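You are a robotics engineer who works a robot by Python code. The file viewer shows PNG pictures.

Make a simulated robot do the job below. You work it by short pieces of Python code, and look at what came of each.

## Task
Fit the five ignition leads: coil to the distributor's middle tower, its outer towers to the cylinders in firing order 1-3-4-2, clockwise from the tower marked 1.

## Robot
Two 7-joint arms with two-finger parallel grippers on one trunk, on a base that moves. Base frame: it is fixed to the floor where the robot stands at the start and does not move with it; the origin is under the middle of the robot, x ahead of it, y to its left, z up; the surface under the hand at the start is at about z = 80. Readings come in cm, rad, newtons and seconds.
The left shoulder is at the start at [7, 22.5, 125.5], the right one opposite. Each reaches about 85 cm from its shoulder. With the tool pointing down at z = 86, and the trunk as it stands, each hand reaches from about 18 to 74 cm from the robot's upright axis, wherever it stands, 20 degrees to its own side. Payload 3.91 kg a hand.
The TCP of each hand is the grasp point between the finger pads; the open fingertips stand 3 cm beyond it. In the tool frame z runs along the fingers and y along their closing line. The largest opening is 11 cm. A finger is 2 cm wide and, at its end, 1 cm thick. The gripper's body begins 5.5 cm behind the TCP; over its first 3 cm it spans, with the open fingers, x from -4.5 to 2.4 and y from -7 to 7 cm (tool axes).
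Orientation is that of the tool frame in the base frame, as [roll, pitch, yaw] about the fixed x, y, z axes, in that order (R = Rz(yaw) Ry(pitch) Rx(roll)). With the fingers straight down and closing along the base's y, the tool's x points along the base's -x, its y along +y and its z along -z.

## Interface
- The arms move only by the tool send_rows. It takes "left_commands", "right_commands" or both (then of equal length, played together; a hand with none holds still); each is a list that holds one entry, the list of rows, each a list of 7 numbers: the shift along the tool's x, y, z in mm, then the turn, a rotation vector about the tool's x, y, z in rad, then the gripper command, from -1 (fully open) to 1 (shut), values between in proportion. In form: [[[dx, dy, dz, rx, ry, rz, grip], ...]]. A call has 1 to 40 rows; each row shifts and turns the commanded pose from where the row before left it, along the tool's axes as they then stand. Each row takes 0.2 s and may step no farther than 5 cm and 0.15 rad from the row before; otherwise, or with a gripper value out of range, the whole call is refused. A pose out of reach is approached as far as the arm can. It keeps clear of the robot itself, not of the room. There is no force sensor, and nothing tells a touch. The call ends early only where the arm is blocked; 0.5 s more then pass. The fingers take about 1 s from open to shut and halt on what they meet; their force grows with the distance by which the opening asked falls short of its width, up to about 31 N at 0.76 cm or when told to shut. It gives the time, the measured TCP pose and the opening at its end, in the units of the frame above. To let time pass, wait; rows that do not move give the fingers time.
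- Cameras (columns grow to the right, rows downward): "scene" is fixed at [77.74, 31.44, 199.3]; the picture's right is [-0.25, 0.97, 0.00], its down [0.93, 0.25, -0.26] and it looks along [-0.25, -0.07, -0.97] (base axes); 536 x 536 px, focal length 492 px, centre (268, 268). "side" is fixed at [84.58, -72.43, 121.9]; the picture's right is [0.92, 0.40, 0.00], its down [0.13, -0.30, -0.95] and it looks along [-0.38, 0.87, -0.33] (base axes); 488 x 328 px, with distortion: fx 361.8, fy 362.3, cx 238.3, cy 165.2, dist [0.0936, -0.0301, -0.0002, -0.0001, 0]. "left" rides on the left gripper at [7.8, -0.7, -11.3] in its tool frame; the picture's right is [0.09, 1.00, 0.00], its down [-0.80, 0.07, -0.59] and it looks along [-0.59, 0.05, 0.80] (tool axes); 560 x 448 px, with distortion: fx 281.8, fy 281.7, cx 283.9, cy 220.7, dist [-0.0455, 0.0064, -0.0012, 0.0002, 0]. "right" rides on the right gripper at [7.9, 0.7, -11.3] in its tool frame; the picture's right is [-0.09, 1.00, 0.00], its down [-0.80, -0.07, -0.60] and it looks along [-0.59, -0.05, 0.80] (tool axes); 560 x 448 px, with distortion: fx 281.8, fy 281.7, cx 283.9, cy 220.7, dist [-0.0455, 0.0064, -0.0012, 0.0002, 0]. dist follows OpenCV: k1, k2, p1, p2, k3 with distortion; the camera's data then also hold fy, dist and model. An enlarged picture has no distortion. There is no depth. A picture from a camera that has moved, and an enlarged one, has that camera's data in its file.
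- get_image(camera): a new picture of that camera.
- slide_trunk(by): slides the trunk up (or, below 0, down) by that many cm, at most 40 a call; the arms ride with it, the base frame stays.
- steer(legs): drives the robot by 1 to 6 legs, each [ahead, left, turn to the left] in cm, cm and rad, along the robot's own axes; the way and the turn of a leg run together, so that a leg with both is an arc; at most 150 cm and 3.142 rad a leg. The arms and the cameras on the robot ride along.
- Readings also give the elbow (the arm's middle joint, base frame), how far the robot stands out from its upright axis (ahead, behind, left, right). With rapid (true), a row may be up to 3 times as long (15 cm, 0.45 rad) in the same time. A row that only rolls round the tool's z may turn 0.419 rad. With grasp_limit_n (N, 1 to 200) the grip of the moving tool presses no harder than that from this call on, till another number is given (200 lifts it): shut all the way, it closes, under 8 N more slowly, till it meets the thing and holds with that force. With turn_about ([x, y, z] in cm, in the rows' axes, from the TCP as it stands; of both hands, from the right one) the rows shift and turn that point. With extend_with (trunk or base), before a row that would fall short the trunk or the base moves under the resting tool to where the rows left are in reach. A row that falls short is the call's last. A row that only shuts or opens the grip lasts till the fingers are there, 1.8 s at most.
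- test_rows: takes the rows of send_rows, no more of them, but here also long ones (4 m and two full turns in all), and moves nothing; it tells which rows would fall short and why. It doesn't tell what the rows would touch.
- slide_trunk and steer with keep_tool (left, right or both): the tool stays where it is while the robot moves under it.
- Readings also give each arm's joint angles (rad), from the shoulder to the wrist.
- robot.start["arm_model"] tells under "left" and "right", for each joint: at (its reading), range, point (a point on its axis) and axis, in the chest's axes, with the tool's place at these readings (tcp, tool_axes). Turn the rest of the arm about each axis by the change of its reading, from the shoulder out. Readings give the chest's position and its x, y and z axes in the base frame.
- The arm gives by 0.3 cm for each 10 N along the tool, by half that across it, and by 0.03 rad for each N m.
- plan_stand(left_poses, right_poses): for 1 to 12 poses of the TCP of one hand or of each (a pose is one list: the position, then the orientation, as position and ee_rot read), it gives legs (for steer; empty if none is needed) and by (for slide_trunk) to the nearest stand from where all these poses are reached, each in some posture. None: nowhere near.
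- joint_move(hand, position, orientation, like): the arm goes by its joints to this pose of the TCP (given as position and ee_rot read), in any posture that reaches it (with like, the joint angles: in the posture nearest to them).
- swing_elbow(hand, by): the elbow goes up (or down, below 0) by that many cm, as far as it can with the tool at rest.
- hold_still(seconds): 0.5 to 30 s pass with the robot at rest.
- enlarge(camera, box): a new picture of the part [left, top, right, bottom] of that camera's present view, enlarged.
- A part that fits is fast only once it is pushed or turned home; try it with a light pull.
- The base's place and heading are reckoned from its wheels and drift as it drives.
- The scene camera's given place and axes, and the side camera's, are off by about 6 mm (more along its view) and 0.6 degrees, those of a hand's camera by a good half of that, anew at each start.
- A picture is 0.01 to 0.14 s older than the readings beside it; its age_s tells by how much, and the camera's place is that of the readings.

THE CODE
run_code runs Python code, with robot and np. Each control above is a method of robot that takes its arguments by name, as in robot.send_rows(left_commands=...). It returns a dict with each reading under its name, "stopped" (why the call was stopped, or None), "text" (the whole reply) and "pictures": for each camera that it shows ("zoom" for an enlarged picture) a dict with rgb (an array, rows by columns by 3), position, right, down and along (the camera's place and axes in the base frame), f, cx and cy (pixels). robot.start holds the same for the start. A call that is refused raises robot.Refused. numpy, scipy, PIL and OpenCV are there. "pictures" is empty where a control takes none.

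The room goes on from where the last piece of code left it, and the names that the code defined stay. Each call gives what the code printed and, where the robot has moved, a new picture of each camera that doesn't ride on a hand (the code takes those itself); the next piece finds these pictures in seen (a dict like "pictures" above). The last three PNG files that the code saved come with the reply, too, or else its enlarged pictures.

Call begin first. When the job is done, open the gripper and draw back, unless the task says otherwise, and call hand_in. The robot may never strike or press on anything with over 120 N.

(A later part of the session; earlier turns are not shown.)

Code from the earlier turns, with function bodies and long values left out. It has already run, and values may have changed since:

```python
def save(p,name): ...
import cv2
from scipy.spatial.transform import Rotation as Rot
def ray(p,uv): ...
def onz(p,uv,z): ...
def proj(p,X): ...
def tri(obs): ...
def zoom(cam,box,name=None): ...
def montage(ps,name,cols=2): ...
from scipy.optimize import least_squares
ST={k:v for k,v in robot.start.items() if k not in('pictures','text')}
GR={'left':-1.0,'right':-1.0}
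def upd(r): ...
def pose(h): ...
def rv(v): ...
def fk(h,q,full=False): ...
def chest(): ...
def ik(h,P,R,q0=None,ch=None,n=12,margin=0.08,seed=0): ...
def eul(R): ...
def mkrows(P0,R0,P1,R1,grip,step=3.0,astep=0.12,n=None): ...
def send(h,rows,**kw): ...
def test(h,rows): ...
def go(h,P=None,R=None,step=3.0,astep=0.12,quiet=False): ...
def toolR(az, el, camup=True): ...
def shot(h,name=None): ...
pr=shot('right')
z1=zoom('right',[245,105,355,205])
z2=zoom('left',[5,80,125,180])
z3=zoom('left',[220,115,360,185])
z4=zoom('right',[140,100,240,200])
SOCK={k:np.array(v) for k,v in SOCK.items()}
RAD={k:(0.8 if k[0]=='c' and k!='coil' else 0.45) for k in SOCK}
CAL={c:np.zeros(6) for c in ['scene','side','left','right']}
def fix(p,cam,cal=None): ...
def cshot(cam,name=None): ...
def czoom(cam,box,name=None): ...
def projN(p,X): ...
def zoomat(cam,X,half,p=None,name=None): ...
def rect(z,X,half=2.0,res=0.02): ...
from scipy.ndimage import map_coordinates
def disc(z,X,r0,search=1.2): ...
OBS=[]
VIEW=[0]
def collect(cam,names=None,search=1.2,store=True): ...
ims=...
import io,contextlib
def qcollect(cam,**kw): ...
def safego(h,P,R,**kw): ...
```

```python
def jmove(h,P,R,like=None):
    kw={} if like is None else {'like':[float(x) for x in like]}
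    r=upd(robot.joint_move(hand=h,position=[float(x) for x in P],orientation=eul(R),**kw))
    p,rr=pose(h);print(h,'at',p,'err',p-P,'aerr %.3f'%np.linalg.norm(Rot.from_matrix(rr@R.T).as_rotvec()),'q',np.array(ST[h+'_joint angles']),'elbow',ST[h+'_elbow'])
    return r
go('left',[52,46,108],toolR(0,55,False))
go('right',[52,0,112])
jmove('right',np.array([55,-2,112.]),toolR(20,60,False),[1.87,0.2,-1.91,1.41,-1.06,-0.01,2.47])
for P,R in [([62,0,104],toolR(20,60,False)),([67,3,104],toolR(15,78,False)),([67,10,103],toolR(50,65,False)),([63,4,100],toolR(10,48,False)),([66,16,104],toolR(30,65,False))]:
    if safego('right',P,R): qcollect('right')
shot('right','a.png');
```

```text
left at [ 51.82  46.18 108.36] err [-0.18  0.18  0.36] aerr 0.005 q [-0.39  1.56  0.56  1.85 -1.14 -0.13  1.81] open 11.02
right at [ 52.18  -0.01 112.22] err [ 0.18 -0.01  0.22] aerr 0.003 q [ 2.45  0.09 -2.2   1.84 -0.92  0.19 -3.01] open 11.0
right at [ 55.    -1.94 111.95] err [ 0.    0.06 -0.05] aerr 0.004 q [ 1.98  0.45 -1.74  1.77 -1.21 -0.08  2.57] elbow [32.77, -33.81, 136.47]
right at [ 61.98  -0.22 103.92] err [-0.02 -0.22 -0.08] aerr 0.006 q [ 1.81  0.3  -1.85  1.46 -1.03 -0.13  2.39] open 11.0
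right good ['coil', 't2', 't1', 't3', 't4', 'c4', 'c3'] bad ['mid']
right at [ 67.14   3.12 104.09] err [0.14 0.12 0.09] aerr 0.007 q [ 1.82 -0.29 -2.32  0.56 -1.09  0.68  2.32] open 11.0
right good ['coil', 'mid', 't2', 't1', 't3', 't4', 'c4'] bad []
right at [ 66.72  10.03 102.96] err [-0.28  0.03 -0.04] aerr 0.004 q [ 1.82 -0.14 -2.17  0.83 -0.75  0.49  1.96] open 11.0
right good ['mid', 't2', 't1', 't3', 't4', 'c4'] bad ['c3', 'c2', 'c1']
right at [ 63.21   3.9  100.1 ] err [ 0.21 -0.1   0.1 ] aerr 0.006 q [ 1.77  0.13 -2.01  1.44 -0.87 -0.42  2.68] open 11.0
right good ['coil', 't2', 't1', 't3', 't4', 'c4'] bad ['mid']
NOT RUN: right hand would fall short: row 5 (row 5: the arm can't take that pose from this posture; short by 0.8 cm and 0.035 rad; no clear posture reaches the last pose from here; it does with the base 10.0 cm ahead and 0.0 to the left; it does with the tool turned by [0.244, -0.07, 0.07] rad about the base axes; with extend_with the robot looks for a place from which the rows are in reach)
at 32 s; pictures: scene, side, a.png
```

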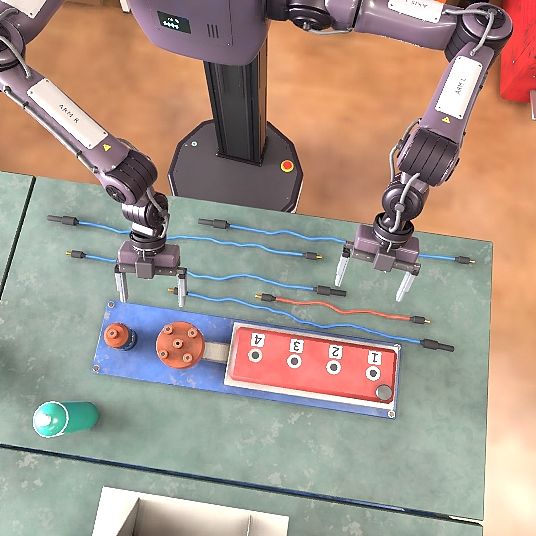

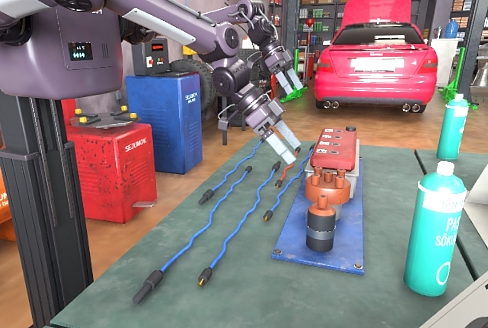

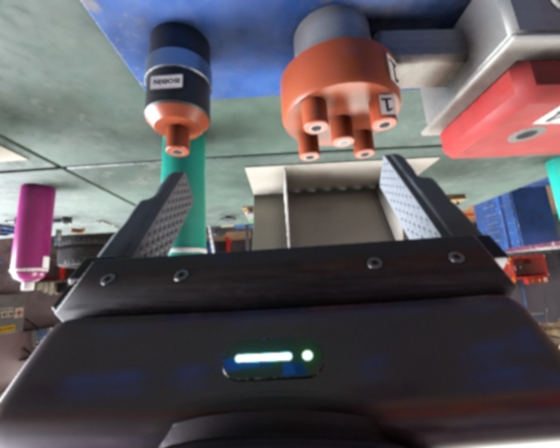

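```python
def bundle(sp=0.04,sa=0.002,verbose=True):
    cams=['scene','side','left','right'];ks=list(SOCK);views=sorted({o[4] for o in OBS if o[0] in('left','right')})
    pre=[]
    for cam,k,raw,xy,vw in OBS:
        M=np.c_[raw['right'],raw['down'],raw['along']];U,_,Vt=np.linalg.svd(M);pre.append((cams.index(cam),ks.index(k),np.array(raw['position']),U@Vt,xy,views.index(vw) if vw in views else -1))
    def f(x):
        C=x[:24].reshape(4,6);X=x[24:24+3*len(ks)].reshape(-1,3);V=x[24+3*len(ks):].reshape(-1,6);res=[]
        RC=[rv(c[3:]) for c in C];RV=[rv(v[3:]) for v in V]
        for ci,ki,o,M,xy,vi in pre:
            o2=o+M@C[ci,:3];M2=M@RC[ci]
            if vi>=0: o2=o2+V[vi,:3];M2=RV[vi]@M2
            d=M2.T@(X[ki]-o2);res+=list((d[:2]/d[2]-xy)/(0.0002 if ci<2 else 0.0006))
        for i in range(4):
            s=1 if i<2 else 0.55
            res+=list(C[i,:3]/(s*np.array([0.5,0.5,0.9])))+list(C[i,3:]/(s*0.009))
        res+=list((V[:,:3]/sp).ravel())+list((V[:,3:]/sa).ravel())
        return np.array(res)
    x0=np.r_[np.concatenate([CAL[c] for c in cams]),np.concatenate([SOCK[k] for k in ks]),np.zeros(6*len(views))]
    o=least_squares(f,x0,loss='soft_l1',f_scale=2,x_scale='jac')
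    sd=np.sqrt(np.diag(np.linalg.inv(o.jac.T@o.jac)))
    for i,c in enumerate(cams):
        CAL[c]=o.x[6*i:6*i+6];print(c,CAL[c][:3],np.degrees(CAL[c][3:]),'sd',sd[6*i:6*i+3],np.degrees(sd[6*i+3:6*i+6]))
    for i,k in enumerate(ks):
        SOCK[k]=o.x[24+3*i:27+3*i];print(k,SOCK[k],sd[24+3*i:27+3*i])
    r=o.fun[:2*len(pre)];print('rms',np.sqrt(np.mean(r**2)),np.abs(r).max())
    V=o.x[24+3*len(ks):].reshape(-1,6)
    if verbose: print(np.c_[V[:,:3],np.degrees(V[:,3:])])
bundle()
```

```text
scene [ 0.21  0.18 -0.09] [-0.47  0.45  0.16] sd [0.39 0.45 0.3 ] [0.24 0.2  0.11]
side [ 0.12 -0.15  0.45] [-0.1  -0.11  0.04] sd [0.22 0.23 0.39] [0.14 0.12 0.21]
left [0.05 0.23 0.4 ] [-0.01  0.17  0.14] sd [0.08 0.1  0.09] [0.15 0.13 0.12]
right [-0.04  0.19  0.03] [0.22 0.08 0.04] sd [0.09 0.1  0.09] [0.15 0.12 0.12]
coil [73.24 -3.73 92.15] [0.08 0.1  0.11]
mid [71.76 10.7  92.17] [0.06 0.07 0.1 ]
t2 [69.35  7.74 92.16] [0.06 0.08 0.1 ]
t1 [68.8  13.11 92.17] [0.06 0.07 0.1 ]
t3 [74.16 13.66 92.18] [0.07 0.07 0.1 ]
t4 [74.72  8.29 92.17] [0.07 0.08 0.1 ]
c4 [70.02 27.61 92.19] [0.06 0.06 0.09]
c3 [69.15 36.05 92.21] [0.06 0.06 0.1 ]
c2 [68.27 44.48 92.24] [0.06 0.08 0.11]
c1 [67.4  52.92 92.25] [0.07 0.1  0.11]
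rms 0.19646348691022758 0.6831518994746915
[[-0.02  0.01 -0.01  0.03  0.11 -0.02]
 [-0.03  0.   -0.02  0.07  0.09 -0.04]
 [ 0.02 -0.01 -0.01 -0.01 -0.06  0.02]
 [-0.01 -0.01  0.04 -0.07 -0.03 -0.1 ]
 [-0.01 -0.02 -0.   -0.02  0.03  0.02]
 [ 0.04  0.03 -0.01  0.03 -0.02  0.11]
 [ 0.01 -0.01  0.02 -0.01 -0.07  0.06]
 [ 0.01  0.05 -0.07 -0.01  0.08  0.04]
 [-0.01 -0.02 -0.   -0.03  0.01 -0.04]
 [-0.01 -0.03  0.05  0.01 -0.11 -0.01]]
at 32 s; pictures: none, as the robot has not moved
```

```python
go('right',[50,-15,108],toolR(10,55,False))
go('left',[46,48,112],toolR(0,70,False))
S=cshot('scene')
ends={'Rm':(266,298),'Rp':(421,320),'Cm':(76,254),'Cp':(330,291),'Dm':(177,292),'Dp':(437,345),'Am':(63,220),'Ap':(313,255),'Bm':(214,224),'Bp':(466,260)}
for k,uv in ends.items(): print(k,onz(S,uv,80.9))
z1=zoomat('scene',onz(S,ends['Rm'],80.9),4);z2=zoomat('side',onz(S,ends['Rm'],80.9),4)
z3=zoomat('scene',onz(S,ends['Cp'],80.9),5);z4=zoomat('left',onz(S,ends['Cp'],80.9),5)
montage([z1,z2,z3,z4],'a.png')
for z in (z1,z2,z3,z4): print(z['f'],z['rgb'].shape)
```

```text
right at [ 49.91 -14.59 108.02] err [-0.09  0.41  0.02] aerr 0.003 q [ 2.09  0.86 -1.97  2.2  -1.11 -0.28  2.69] open 11.0
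left at [ 46.01  47.78 112.01] err [ 0.01 -0.22  0.01] aerr 0.002 q [-0.01  1.73  0.25  1.79 -1.43  0.12  1.85] open 11.02
Rm [55.16 26.16 80.9 ]
Rp [50.97 63.93 80.9 ]
Cm [ 56.25 -22.62  80.9 ]
Cp [49.51 40.97 80.9 ]
Dm [59.19  4.65 80.9 ]
Dp [55.96 68.7  80.9 ]
Am [ 48.58 -28.93  80.9 ]
Ap [41.58 34.82 80.9 ]
Bm [39.93  8.54 80.9 ]
Bp [33.19 72.25 80.9 ]
3442.9 (536, 536, 3)
2540.4 (327, 488, 3)
3442.9 (536, 536, 3)
1789.6 (445, 560, 3)
at 37 s; pictures: scene, side, a.png
```

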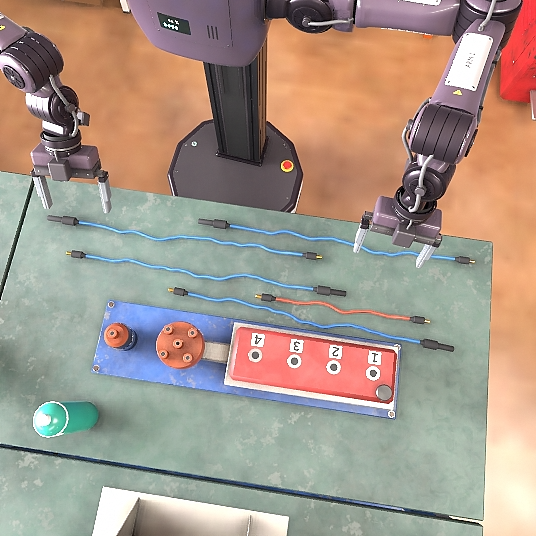

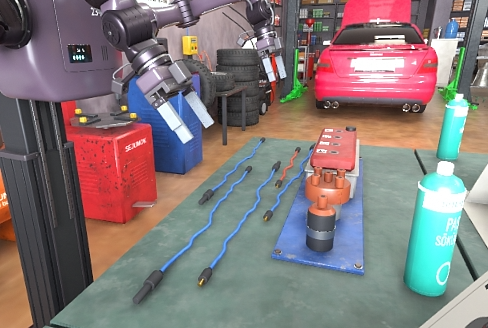

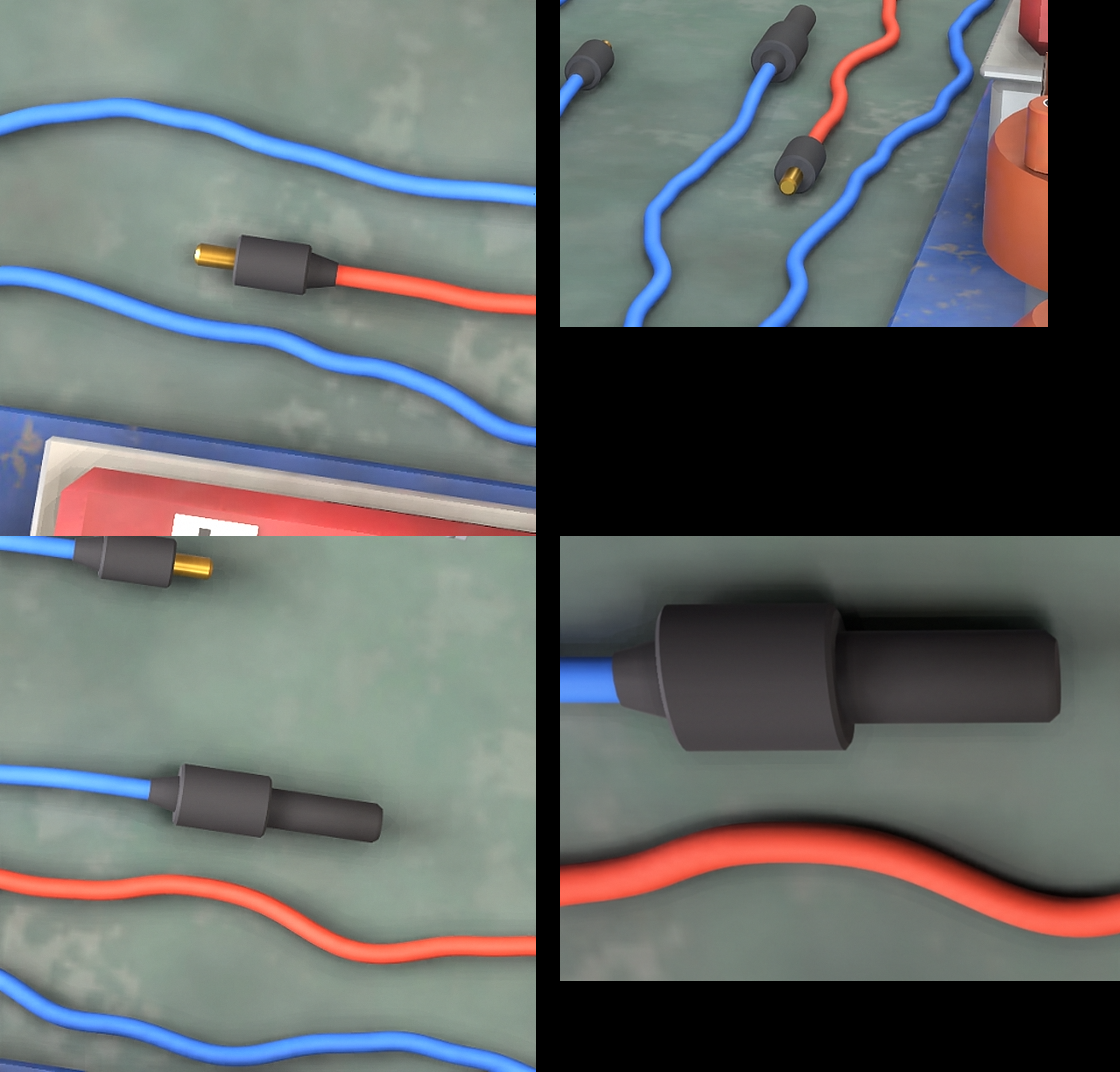

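```python
from scipy.ndimage import gaussian_filter1d
DIM={'pin':np.array([1.4,0.375,2.5,0.87]),'boot':np.array([3.9,0.68,3.1,1.08])} # tip length, tip r, barrel length, barrel r
def segs(dm):
    L,r,B,Rb=dm;c=0.1
    return [[(0,r),(L-c,r),(L,r-c)],[(-B,Rb-c),(-B+c,Rb),(-c,Rb),(0,Rb-c)],[(-B-1.0,0.4),(-B,0.6)]]
def frame(d):
    a=np.array([0.31,0.77,0.55]);e1=np.cross(d,a);e1/=np.linalg.norm(e1);return e1,np.cross(d,e1)
TH=np.linspace(0,2*np.pi,60,endpoint=False)
def mpts(F,d,dm):
    e1,e2=frame(d);ring=np.outer(np.cos(TH),e1)+np.outer(np.sin(TH),e2)
    return [np.concatenate([F+s*d+r*ring for s,r in sg]) for sg in segs(dm)]
def contour(z,F,d,dm,ds=4,use=(0,1)):
    M=mpts(F,d,dm);U=[projN(z,m) for m in M];H=[cv2.convexHull(u.astype(np.float32),returnPoints=False)[:,0] for u in U];out=[];off=np.cumsum([0]+[len(m) for m in M])
    for k in use:
        h=H[k];u=U[k];cen=u[h].mean(0);acc=0
        for i,j in zip(h,np.roll(h,-1)):
            L=np.linalg.norm(u[j]-u[i])
            if L<1e-6: continue
            t=(u[j]-u[i])/L;n=np.array([t[1],-t[0]]);n=n if n@(u[i]-cen)>0 else -n
            while acc<L:
                w=acc/L;pt=u[i]*(1-w)+u[j]*w;acc+=ds
                if any(cv2.pointPolygonTest(U[m][H[m]].astype(np.float32),(float(pt[0]),float(pt[1])),True)>-2 for m in range(3) if m!=k): continue
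                out.append((off[k]+i,off[k]+j,w,pt,n,k))
            acc-=L
    return out
def fitplug(zs,F,d,kind,fitdim=False,rng=(0.5,0.3,0.2,0.12,0.08,0.06),prior=None,masks=None,wts=None,verbose=True):
    F=np.array(F,float);d=np.array(d,float);d/=np.linalg.norm(d);dm=DIM[kind].copy()
    for R_ in rng:
        data=[]
        for zi,z in enumerate(zs):
            sc=z['f']/((F-z['position'])@z['along']);C=contour(z,F,d,dm,ds=max(2,sc*0.08));Hh,Ww=z['rgb'].shape[:2]
            C=[c for c in C if 4<c[3][0]<Ww-4 and 4<c[3][1]<Hh-4 and (masks is None or masks[zi] is None or masks[zi](c))]
            if not C: continue
            pt=np.array([c[3] for c in C]);n=np.array([c[4] for c in C]);w=max(3,R_*sc);ts=np.arange(-w-2,w+2.01,0.5)
            Q=pt[:,None]+ts[None,:,None]*n[:,None];img=np.sqrt(z['rgb'].astype(float))
            g=np.sqrt(sum(gaussian_filter1d(map_coordinates(img[...,c],[Q[...,1],Q[...,0]],order=1,mode='nearest'),2,axis=1,order=1)**2 for c in range(3)))
            g2=g*np.exp(-0.5*(ts/w)**2);k=g2.argmax(1);st=g[np.arange(len(k)),k];keep=(st>0.06)&(np.abs(ts[k])<w+1)
            data.append((z,np.array([c[0] for c in C])[keep],np.array([c[1] for c in C])[keep],np.array([c[2] for c in C])[keep],(pt+ts[k][:,None]*n)[keep],n[keep],sc/(1 if wts is None else wts[zi])))
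        e1,e2=frame(d)
        def unpack(x):
            dd=d+x[3]*e1+x[4]*e2;return F+x[:3],dd/np.linalg.norm(dd),(dm+x[5:9] if fitdim else dm)
        def f(x):
            F2,d2,dm2=unpack(x);M=np.concatenate(mpts(F2,d2,dm2));res=[]
            for z,i,j,w,e,n,sc in data:
                u=projN(z,M[i]*(1-w[:,None])+M[j]*w[:,None]);res.append(((u-e)*n).sum(1)/sc)
            res.append(x*0.003)
            if prior is not None: res.append(np.ravel(prior(F2,d2)))
            return np.concatenate(res)
        o=least_squares(f,np.zeros(9 if fitdim else 5),loss='cauchy',f_scale=max(0.015,R_/6));F,d,dm=unpack(o.x)
    if verbose: print(kind,'F',F,'d',np.round(d,3).tolist(),'dim',np.round(dm,3).tolist() if fitdim else '','med res %.3f'%np.median(np.abs(o.fun)),[len(a[1]) for a in data])
    return F,d,dm
def overlay(z,F,d,kind,dm=None):
    im=z['rgb'].copy()
    for c in contour(z,F,d,DIM[kind] if dm is None else dm,use=(0,1,2)): cv2.circle(im,(int(round(c[3][0])),int(round(c[3][1]))),0,(0,255,0),-1)
    return im
print(tri([(z1,(196,253)),(z2,(787-560,187))]))
print(onz(z1,(237,258),80.9),onz(z3,(270,806-536),81.1),onz(z4,(845-560,676-536),81.1))
Fr,dr,dm=fitplug([z1,z2],onz(z1,(237,258),80.9),[0.12,-1,0],'pin',True)
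Fb,db,dmb=fitplug([z3,z4],onz(z3,(270,806-536),81.1),[-0.1,1,0],'boot',True)
montage([overlay(z1,Fr,dr,'pin',dm),overlay(z2,Fr,dr,'pin',dm),overlay(z3,Fb,db,'boot',dmb),overlay(z4,Fb,db,'boot',dmb)],'a.png')
```

```text
(array([55.24, 23.58, 80.81]), [0.01, 0.01])
[55.08 25.02 80.9 ] [49.61 41.03 81.1 ] [49.67 41.04 81.1 ]
pin F [55.05 25.06 80.79] d [0.075, -0.997, -0.016] dim [1.502, 0.303, 2.471, 0.904] med res 0.018 [120, 73]
boot F [49.67 41.01 81.16] d [-0.101, 0.995, 0.006] dim [3.898, 0.687, 3.108, 1.089] med res 0.004 [206, 218]
at 37 s; pictures: a.png
```

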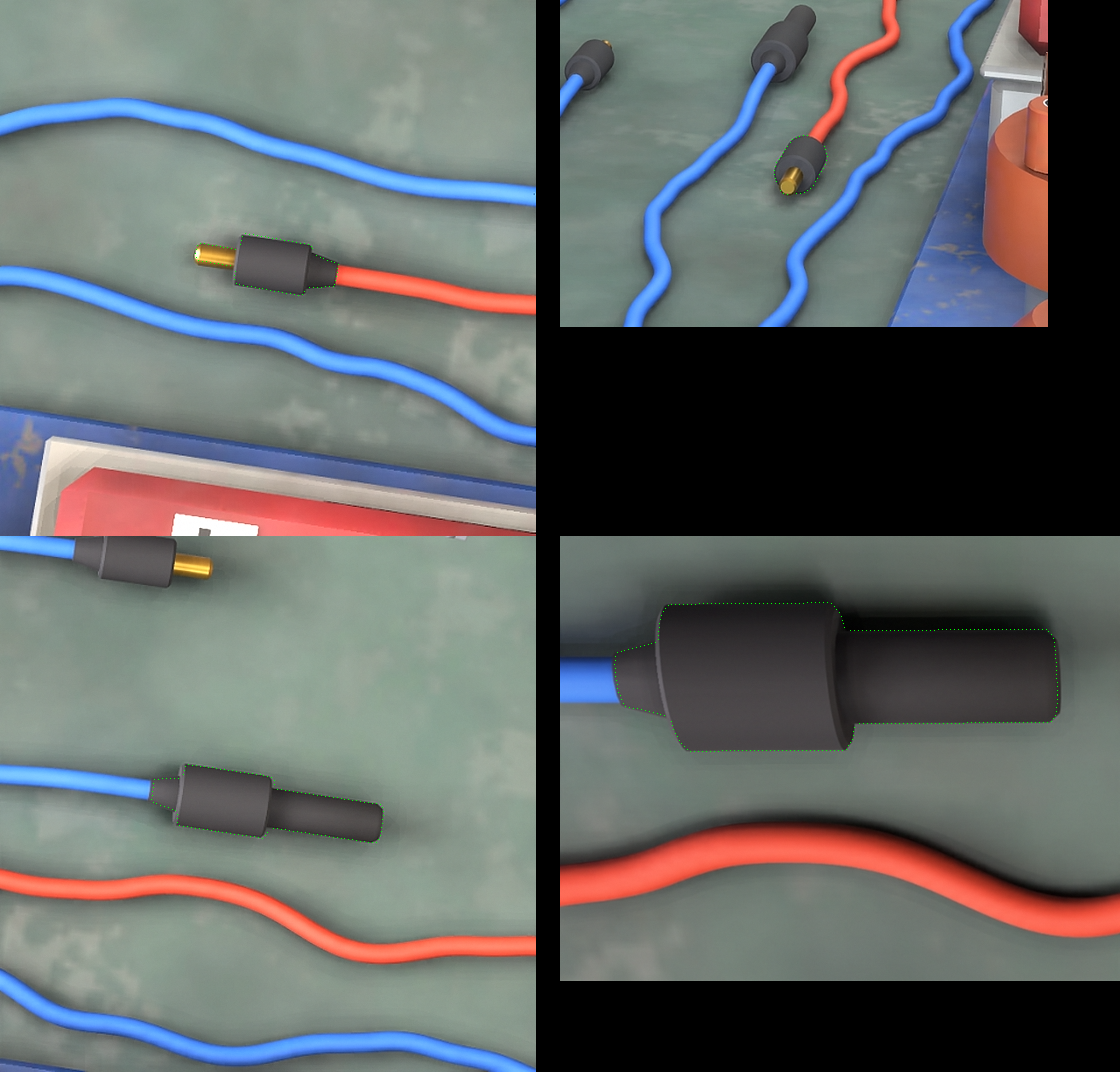

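```python
DIM['boot']=np.array([3.9,0.69,3.1,1.1]);DIM['pin']=np.array([1.45,0.37,2.5,0.9])
def drawfingers(z,h,im=None):
    P,R=pose(h);o=ST[h+'_opening']/2;im=z['rgb'].copy() if im is None else im
    for s in(-1,1):
        pts=[P+R@np.array(v) for v in[(1,s*o,-3),(1,s*o,3),(-1,s*o,3),(-1,s*o,-3)]]
        cv2.polylines(im,[np.round(projN(z,np.array(pts))).astype(np.int32)],False,(255,255,0),1)
        pts=[P+R@np.array(v) for v in[(1,s*o,3),(1,s*(o+1),3),(1,s*(o+1),0)]]
        cv2.polylines(im,[np.round(projN(z,np.array(pts))).astype(np.int32)],False,(255,0,255),1)
    return im
z1=czoom('left',[90,140,220,250]);z2=czoom('left',[350,150,490,270])
P,R=pose('right');z3=zoomat('side',P,8);z4=zoomat('scene',P,8)
montage([drawfingers(z1,'left'),drawfingers(z2,'left'),drawfingers(z3,'right'),drawfingers(z4,'right')],'a.png')
P0,R0=pose('left');print(test('left',mkrows(P0,R0,np.array([54.5,32,90]),toolR(-85,45),-1)))
```

```text
left hand would fall short: row 12, 13, 14, 15, 16, 17 (row 12: joint 1, 7 at its end (1 is at the shoulder); short by 1.4 cm and 0.087 rad; another posture of the arm reaches the last pose; with extend_with the robot looks for a place from which the rows are in reach)
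at 37 s; pictures: scene, side, a.png
```

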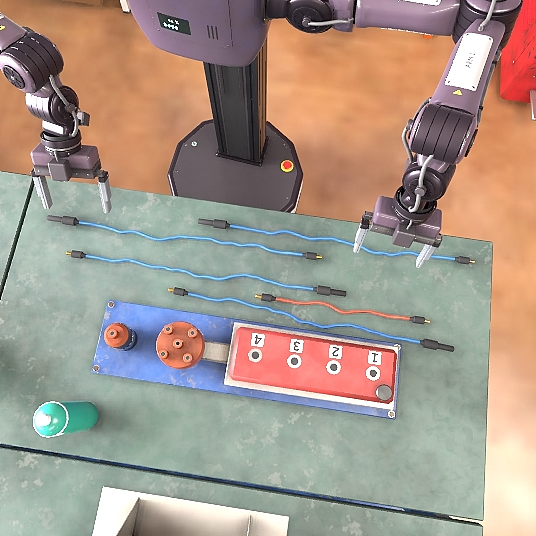

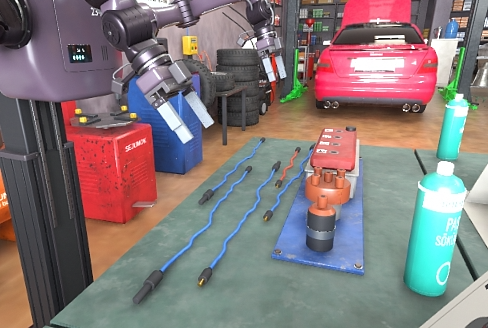

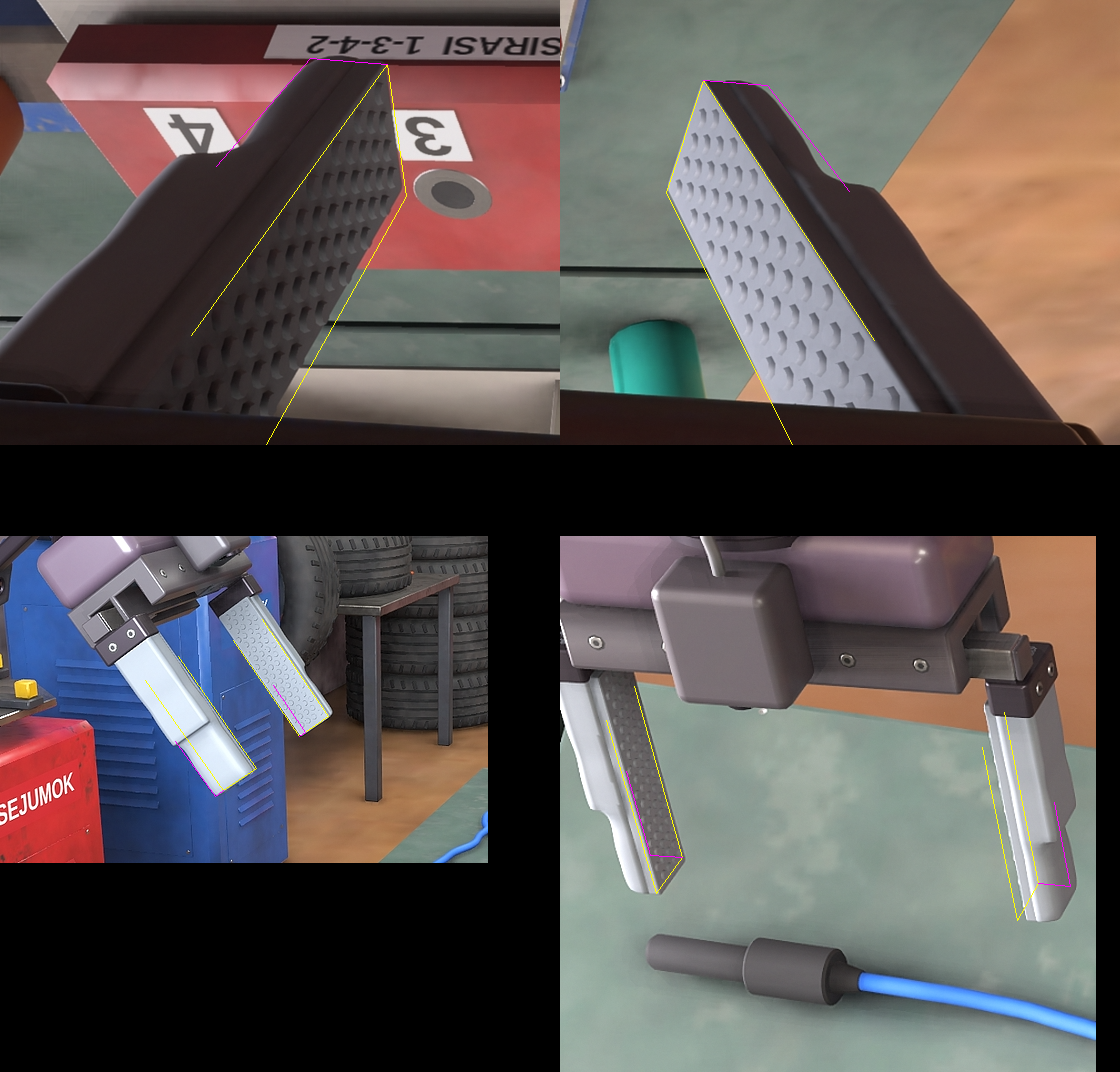

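```python
def gcmd(w): return float(np.clip(1-2*w/11.0,-1,1))
def grip(h,w=None,**kw):
    GR[h]=1.0 if w is None else gcmd(w)
    r=send(h,[[0,0,0,0,0,0,GR[h]]],**kw);r=send(h,[[0,0,0,0,0,0,GR[h]]]*2)
    print(h,'opening',ST[h+'_opening']);return r
def grasp_pose(F,d,kind,a=35,clear=0.15,s=None,ztab=80.0):
    az=np.degrees(np.arctan2(d[1],d[0]));R=toolR(az,a,True);dh=np.array([np.cos(np.radians(az)),np.sin(np.radians(az)),0])
    s=({'pin':-1.35,'boot':-1.65}[kind]) if s is None else s
    C=np.array(F)+s*dh;C[2]=ztab+clear
    return C-R@np.array([-1,0,3.]),R
Pg,Rg=grasp_pose([55.05,25.06,80.9],[0.1,-0.995,0],'pin');print(Pg)
c,Rc=chest()
for dz in (0,-8,-15):
    print('trunk',dz)
    for q,e,m in ik('left',Pg,Rg,n=8,ch=(c+[0,0,dz],Rc)): print('  g ',q,e,round(m,2))
    for q,e,m in ik('left',[70.5,11.5,95.5],toolR(-30,55,False),n=6,ch=(c+[0,0,dz],Rc)): print('  i ',q,e,round(m,2))
```

```text
[54.73 28.28 82.69]
trunk 0
  g  [ 1.02  0.62 -1.28  0.47 -1.33  0.8   2.92] [ 29.08  38.38 112.66] 0.08
  g  [ 1.08  0.79 -1.59  0.81 -0.88  0.95 -2.92] [ 26.92  42.36 114.87] 0.08
  g  [ 1.1   0.81 -1.66  0.85 -0.79  0.97 -2.84] [ 26.76  42.78 115.39] 0.16
  g  [ 1.2   0.85 -1.91  0.95 -0.44  1.02 -2.55] [ 26.66  43.69 117.18] 0.45
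  i  [ 1.71  0.42 -2.16  1.2  -0.53  0.09  1.98] [ 35.04  33.19 128.39] 0.41
  i  [ 0.94  0.32 -0.6   1.05 -1.05 -0.7   1.  ] [ 31.26  30.9  109.83] 0.41
trunk -8
  g  [ 1.11  0.94 -1.38  1.04 -1.09  0.81 -2.91] [ 24.56  45.52 109.39] 0.09
  g  [ 1.29  0.99 -1.74  1.15 -0.76  0.93 -2.67] [ 24.46  46.44 112.31] 0.33
  i  [ 1.91  0.42 -2.22  1.28 -0.58  0.19  2.07] [ 33.85  33.38 125.85] 0.34
  i  [ 1.07  0.31 -0.55  1.08 -1.27 -0.75  1.17] [ 33.22  30.65 105.19] 0.19
trunk -15
  g  [ 1.13  1.01 -1.2   1.16 -1.26  0.73 -2.88] [ 23.32  46.85 103.81] 0.12
  g  [ 1.42  1.07 -1.69  1.27 -0.9   0.9  -2.64] [ 22.91  47.89 107.9 ] 0.36
  i  [ 2.04  0.42 -2.2   1.28 -0.67  0.28  2.09] [ 32.57  33.36 122.25] 0.36
  i  [ 1.3   0.36 -0.74  1.05 -1.39 -0.58  1.38] [ 34.95  31.9  104.35] 0.08
at 37 s; pictures: none, as the robot has not moved
```

```python
jmove('left',np.array([50,32,108.]),Rg,[1.5,1.1,-1.9,1.4,-0.5,0.9,-2.3])
grip('left',3.4)
safego('left',Pg+[0,0,7],Rg)
Fr=np.array([55.05,25.06,80.9]);dr=np.array([0.1,-0.995,0])
zl=zoomat('left',Fr,4);zs=zoomat('scene',Fr,4);zd=zoomat('side',Fr+[0,0,3],8)
Fr,dr,dm=fitplug([zl,zs],Fr,dr,'pin',True,prior=lambda F,d:[(F[2]-80.9)*2,d[2]*3])
montage([overlay(zl,Fr,dr,'pin',dm),overlay(zs,Fr,dr,'pin',dm),shot('left'),zd],'a.png')
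```

```text
left at [ 49.92  31.87 107.95] err [-0.08 -0.13 -0.05] aerr 0.007 q [ 1.84  1.3  -1.92  1.51 -1.06  0.97 -2.6 ] elbow [16.64, 50.83, 127.91]
left opening 3.41
left at [54.83 28.47 89.47] err [ 0.1   0.19 -0.22] aerr 0.002 q [ 1.35  0.99 -1.9   1.16 -0.56  0.96 -2.55] open 3.41
pin F [55.18 25.09 81.15] d [0.102, -0.995, 0.0] dim [1.378, 0.38, 2.528, 0.885] med res 0.007 [113, 103]
at 46 s; pictures: scene, side, a.png
```

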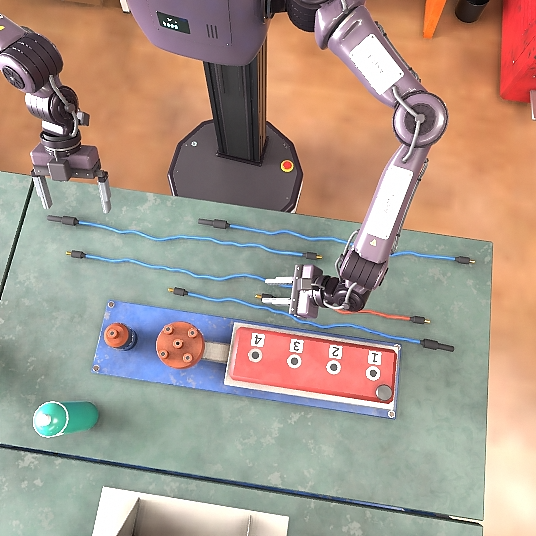

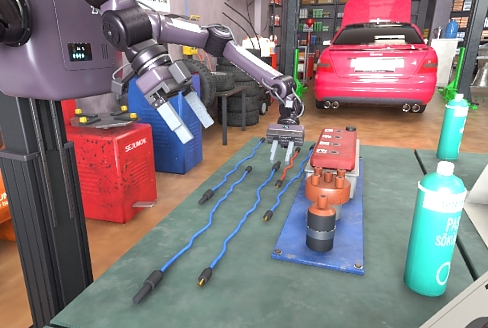

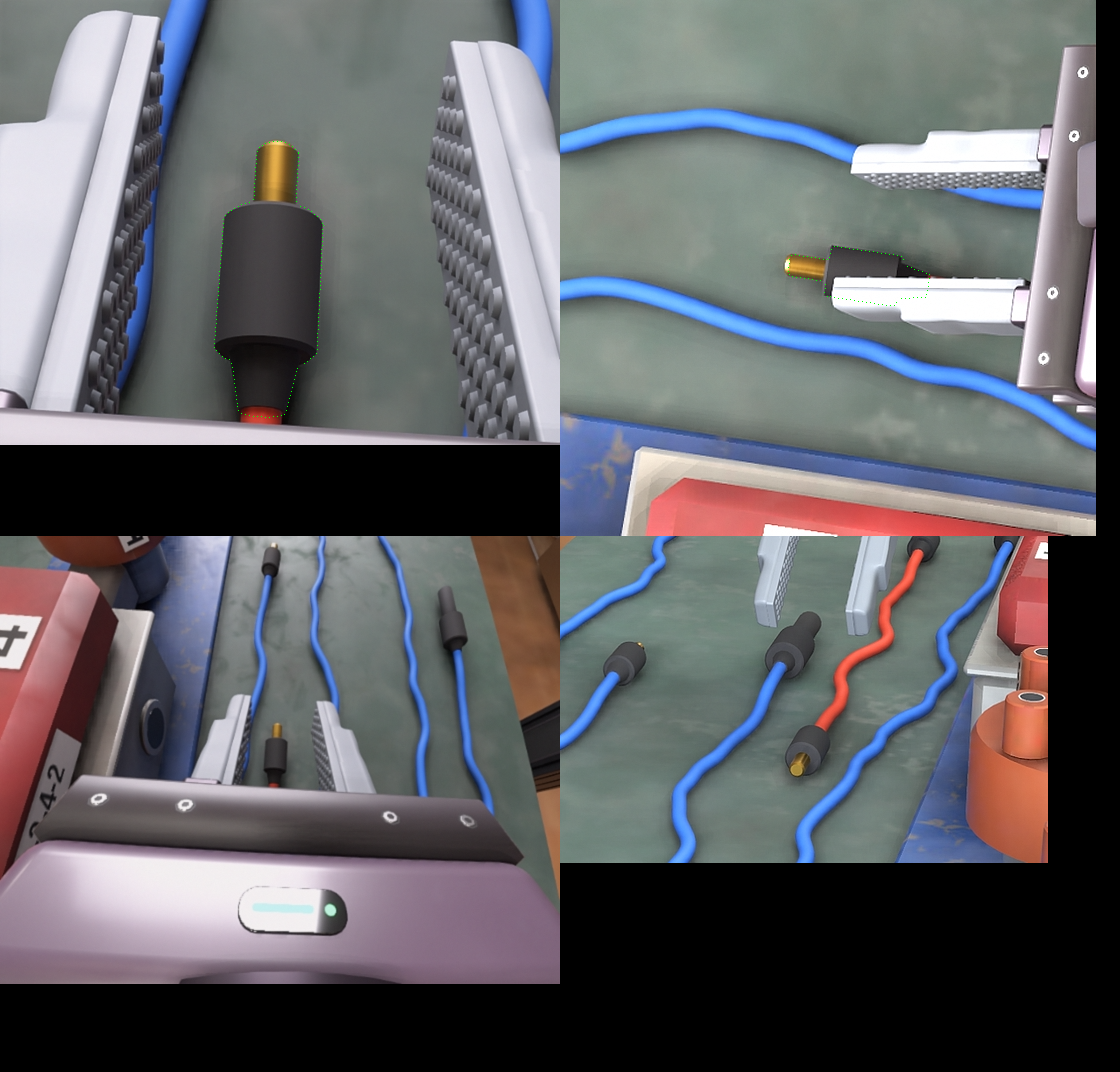

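```python
DIM['pin']=np.array([1.4,0.38,2.5,0.9])
Fr,dr,dm=fitplug([zl],Fr,dr,'pin',prior=lambda F,d:[(F[2]-80.9)*0.3,d[2]*1])
Fr,dr,dm=fitplug([zl],Fr,dr,'pin',prior=lambda F,d:[(F[2]-80.9)*10,d[2]*10])
Pg,Rg=grasp_pose(Fr,dr,'pin');print(Pg)
go('left',Pg+[0,0,1.5],Rg,step=1.5)
go('left',Pg+[0,0,0.8],Rg,step=1.5)
zl=zoomat('left',Fr,4);zd=zoomat('side',Fr+[0,0,1],4)
F2,d2,dm=fitplug([zl],Fr,dr,'pin',prior=lambda F,d:[(F[2]-80.9)*0.3,d[2]*1])
montage([overlay(zl,F2,d2,'pin'),drawfingers(zd,'left')],'a.png')
```

```text
pin F [55.19 24.97 80.81] d [0.104, -0.994, 0.044] dim  med res 0.005 [117]
pin F [55.19 25.03 80.9 ] d [0.102, -0.995, 0.001] dim  med res 0.006 [116]
[54.86 28.24 82.69]
left at [54.73 28.19 84.16] err [-0.13 -0.05 -0.03] aerr 0.002 q [ 1.22  0.89 -1.9   1.02 -0.47  0.99 -2.56] open 3.41
left at [54.9  28.09 83.58] err [ 0.04 -0.15  0.09] aerr 0.002 q [ 1.21  0.87 -1.9   0.99 -0.46  1.   -2.56] open 3.41
pin F [55.2  24.84 80.82] d [0.102, -0.994, 0.027] dim  med res 0.005 [113]
at 48 s; pictures: scene, side, a.png
```

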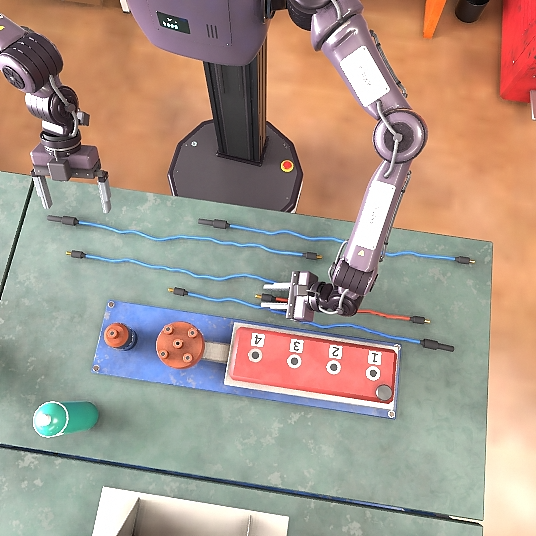

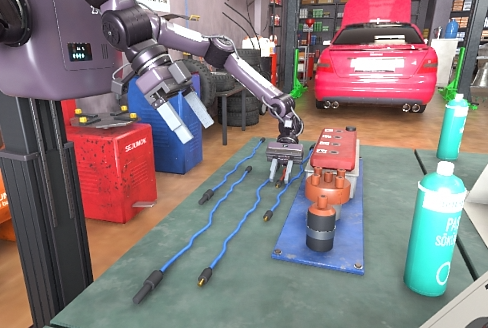

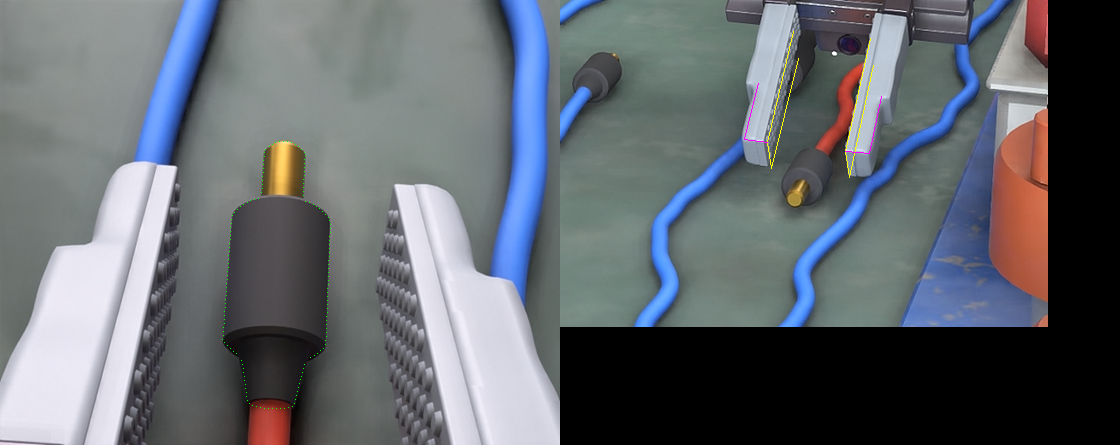

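```python
def rel(h,d,step=1.5,**kw):
    P,R=pose(h);return go(h,P+np.array(d,float),R,step=step,**kw)
def inhand(h,kind,F0,d0,extra=(),show=True,half=3.5):
    # F0,d0: guess in the tool frame
    P,R=pose(h);F=P+R@F0;d=R@d0;z=zoomat(h,F,half);zs=[z]+[zoomat(c,F,half) for c in extra]
    def pri(F,d): return [0.02*((R.T@(F-P))[1]),0.05*(R.T@d)[1]]
    F,d,_=fitplug(zs,F,d,kind,prior=pri,verbose=False)
    Ft,dt=R.T@(F-P),R.T@d
    print('in hand F',Ft,'d',np.round(dt,3).tolist(),'a %.1f'%np.degrees(np.arctan2(dt[0],dt[2])),'tip',Ft+dt*DIM[kind][0])
    return Ft,dt,[overlay(z,F,d,kind) for z in zs]
Pg,Rg=grasp_pose(F2+[0,0.05,0],dr,'pin')
go('left',Pg,Rg,step=0.5)
grip('left')
P,R=pose('left');F0=R.T@(np.array([F2[0],F2[1],80.9])-P);d0=R.T@dr;print(F0,d0)
Ft,dt,i1=inhand('left','pin',F0,d0)
rel('left',[0,0,8])
Ft,dt,i2=inhand('left','pin',Ft,dt)
P,R=pose('left')
montage(i1+i2+[zoomat('side',P,14),zoomat('right',P,14) or shot('right')],'a.png')
```

```text
left at [54.77 28.37 83.12] err [-0.1   0.26  0.43] aerr 0.011 q [ 1.19  0.86 -1.9   0.96 -0.44  1.02 -2.56] open 3.41
left opening 1.53
[0.06 0.1  4.11] [ 0.57 -0.    0.82]
in hand F [-0.   -0.09  3.9 ] d [0.589, -0.015, 0.808] a 36.1 tip [ 0.82 -0.11  5.03]
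left at [54.77 28.2  90.81] err [-0.15 -0.05 -0.38] aerr 0.011 q [ 1.38  1.01 -1.91  1.21 -0.57  0.95 -2.53] open 1.53
in hand F [0.12 0.11 3.96] d [0.591, -0.012, 0.807] a 36.2 tip [0.95 0.1  5.09]
at 53 s; pictures: scene, side, a.png
```

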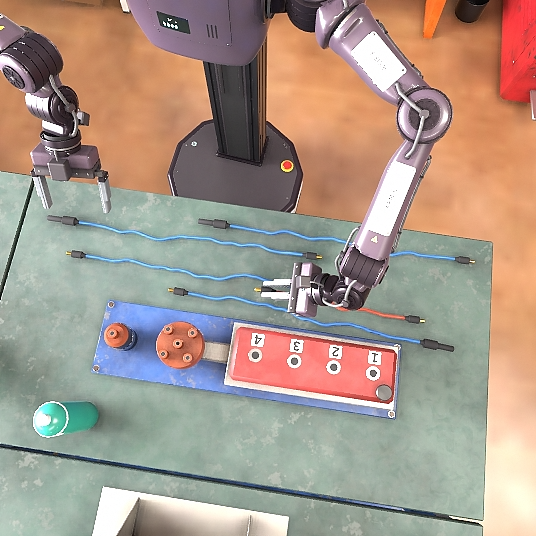

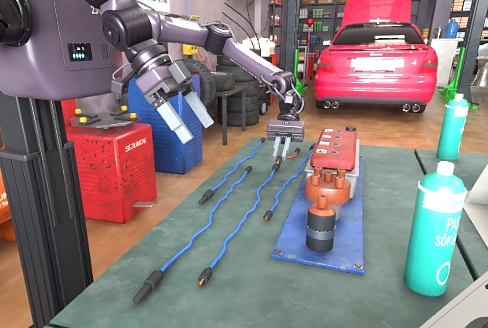

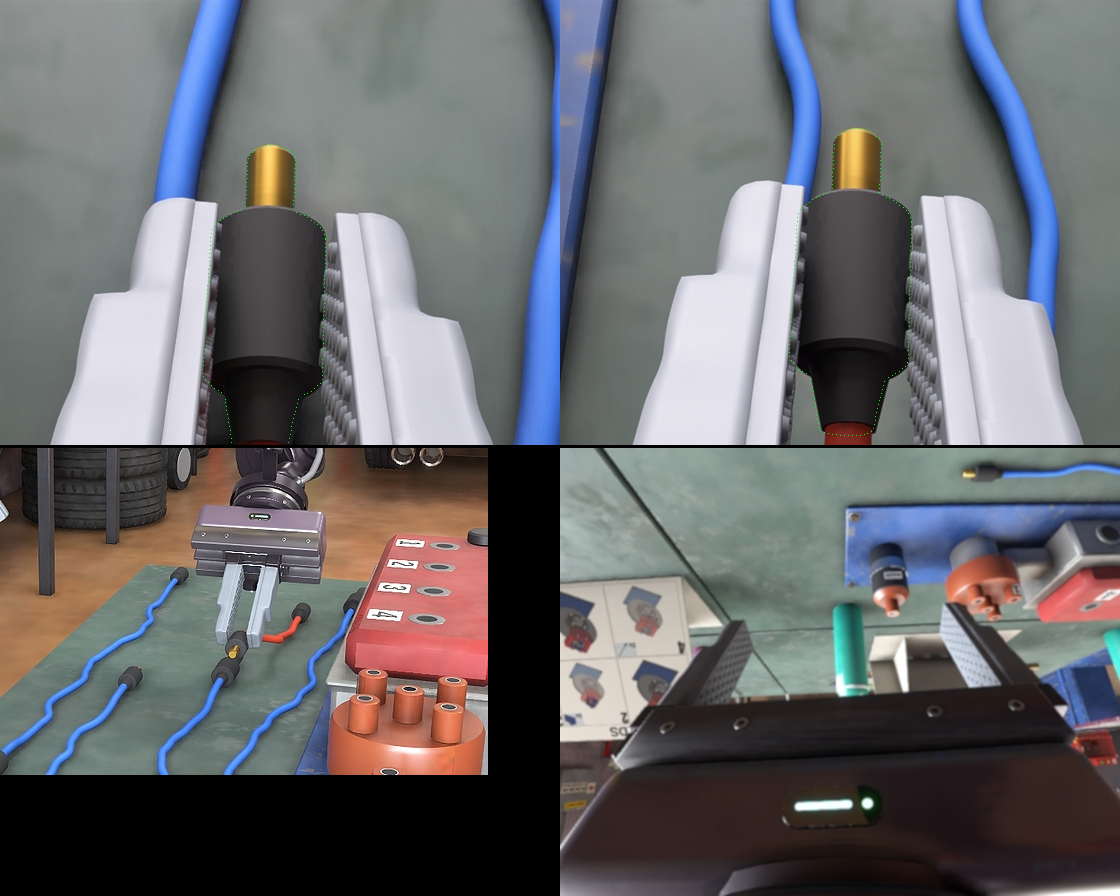

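```python
def rest(t=0.5): return upd(robot.hold_still(seconds=t))
def mount(h):
    p=shot(h);P,R=pose(h);M=np.c_[p['right'],p['down'],p['along']]
    return R.T@(p['position']-P),R.T@M
np.set_printoptions(precision=3)
print(ST['left_position'],mount('left')[0])
for i in range(3):
    rest();print(ST['left_position'],ST['left_ee_rot'],ST['chest position'],mount('left')[0],mount('right')[0])
print(mount('left')[1],mount('right')[1])
np.set_printoptions(precision=2)
```

```text
[54.77, 28.2, 90.81] [  7.967  -0.52  -11.344]
[54.76, 28.15, 90.77] [-3.135, -0.961, -1.474] [0.57, 0.07, 126.04] [  7.964  -0.54  -11.401] [  7.843   0.742 -11.347]
[54.76, 28.14, 90.77] [-3.135, -0.961, -1.474] [0.57, 0.07, 126.04] [  7.959  -0.541 -11.409] [  7.843   0.742 -11.347]
[54.76, 28.14, 90.77] [-3.135, -0.961, -1.474] [0.57, 0.07, 126.04] [  7.959  -0.541 -11.409] [  7.843   0.742 -11.347]
[[ 0.088 -0.799 -0.595]
 [ 0.996  0.071  0.053]
 [-0.    -0.597  0.802]] [[-0.089 -0.801 -0.592]
 [ 0.996 -0.071 -0.053]
 [ 0.    -0.594  0.804]]
at 54 s; pictures: scene, side
```

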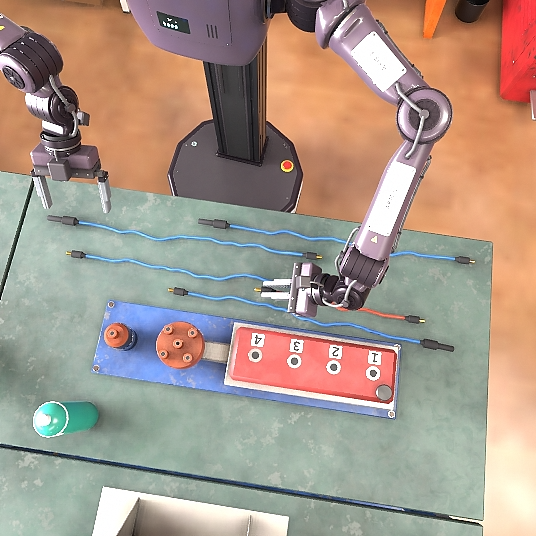

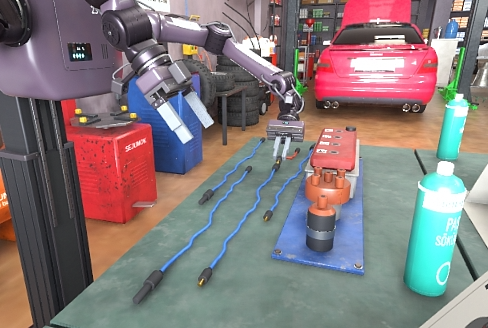

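```python
def _mk(s):
    a=np.radians(5.07)*s;Rz=rv([0,0,-a]);t=np.radians(36.5)
    M=np.c_[[0,1,0],[-np.cos(t),0,-np.sin(t)],[-np.sin(t),0,np.cos(t)]]
    return Rz@np.array([7.85,0,-11.3]),Rz@M
MNT={'left':_mk(1),'right':_mk(-1)};print(MNT)
def ppose(p,h):
    raw=p.get('raw',p);M=np.c_[raw['right'],raw['down'],raw['along']];U,_,Vt=np.linalg.svd(M);R=U@Vt@MNT[h][1].T
    return np.array(raw['position'])-R@MNT[h][0],R
def rpose(h): return np.array(ST[h+'_position'],float), Rot.from_euler('xyz',ST[h+'_ee_rot']).as_matrix()
def pose(h): return ppose(shot(h),h)
for h in('left','right'): print(pose(h)[0],rpose(h)[0],Rot.from_matrix(pose(h)[1]@rpose(h)[1].T).as_rotvec()*57.3)
Ft,dt,i2=inhand('left','pin',Ft,dt,extra=['side'])
P,R=pose('left');Fw=P+R@Ft
go('left',P+np.array([54.7,25.0,81.0])-Fw,Rg,step=1.5)
grip('left',2.8)
Fr,dr,_=fitplug([zoomat('left',[54.7,25,80.9],4)],[54.7,25,80.9],dr,'pin',prior=lambda F,d:[(F[2]-80.9)*10,d[2]*10])
Pg,Rg=grasp_pose(Fr,dr,'pin');go('left',Pg,Rg,step=0.5)
montage(i2+[zoomat('left',Fr,4),drawfingers(zoomat('side',Fr,4),'left')],'a.png')
```

```text
{'left': (array([  7.82,  -0.69, -11.3 ]), array([[ 0.09, -0.8 , -0.59],
       [ 1.  ,  0.07,  0.05],
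       [ 0.  , -0.59,  0.8 ]])), 'right': (array([  7.82,   0.69, -11.3 ]), array([[-0.09, -0.8 , -0.59],
       [ 1.  , -0.07, -0.05],
       [ 0.  , -0.59,  0.8 ]]))}
[54.6  28.17 90.93] [54.76 28.14 90.77] [ 0.16  0.03 -0.03]
[ 49.83 -14.62 108.11] [ 49.89 -14.65 108.1 ] [ 0.    0.05 -0.03]
in hand F [-0.03 -0.03  4.11] d [0.602, -0.007, 0.799] a 37.0 tip [ 0.81 -0.04  5.22]
left at [54.57 28.38 83.02] err [ 0.26  0.06 -0.36] aerr 0.004 q [ 1.2   0.87 -1.91  0.99 -0.43  1.   -2.56] open 1.53
left opening 2.84
pin F [54.88 25.06 80.9 ] d [0.117, -0.993, 0.001] dim  med res 0.014 [113]
left at [54.53 28.24 83.14] err [ 0.03 -0.03  0.45] aerr 0.016 q [ 1.18  0.89 -1.89  1.01 -0.42  0.98 -2.54] open 2.82
at 58 s; pictures: scene, side, a.png
```

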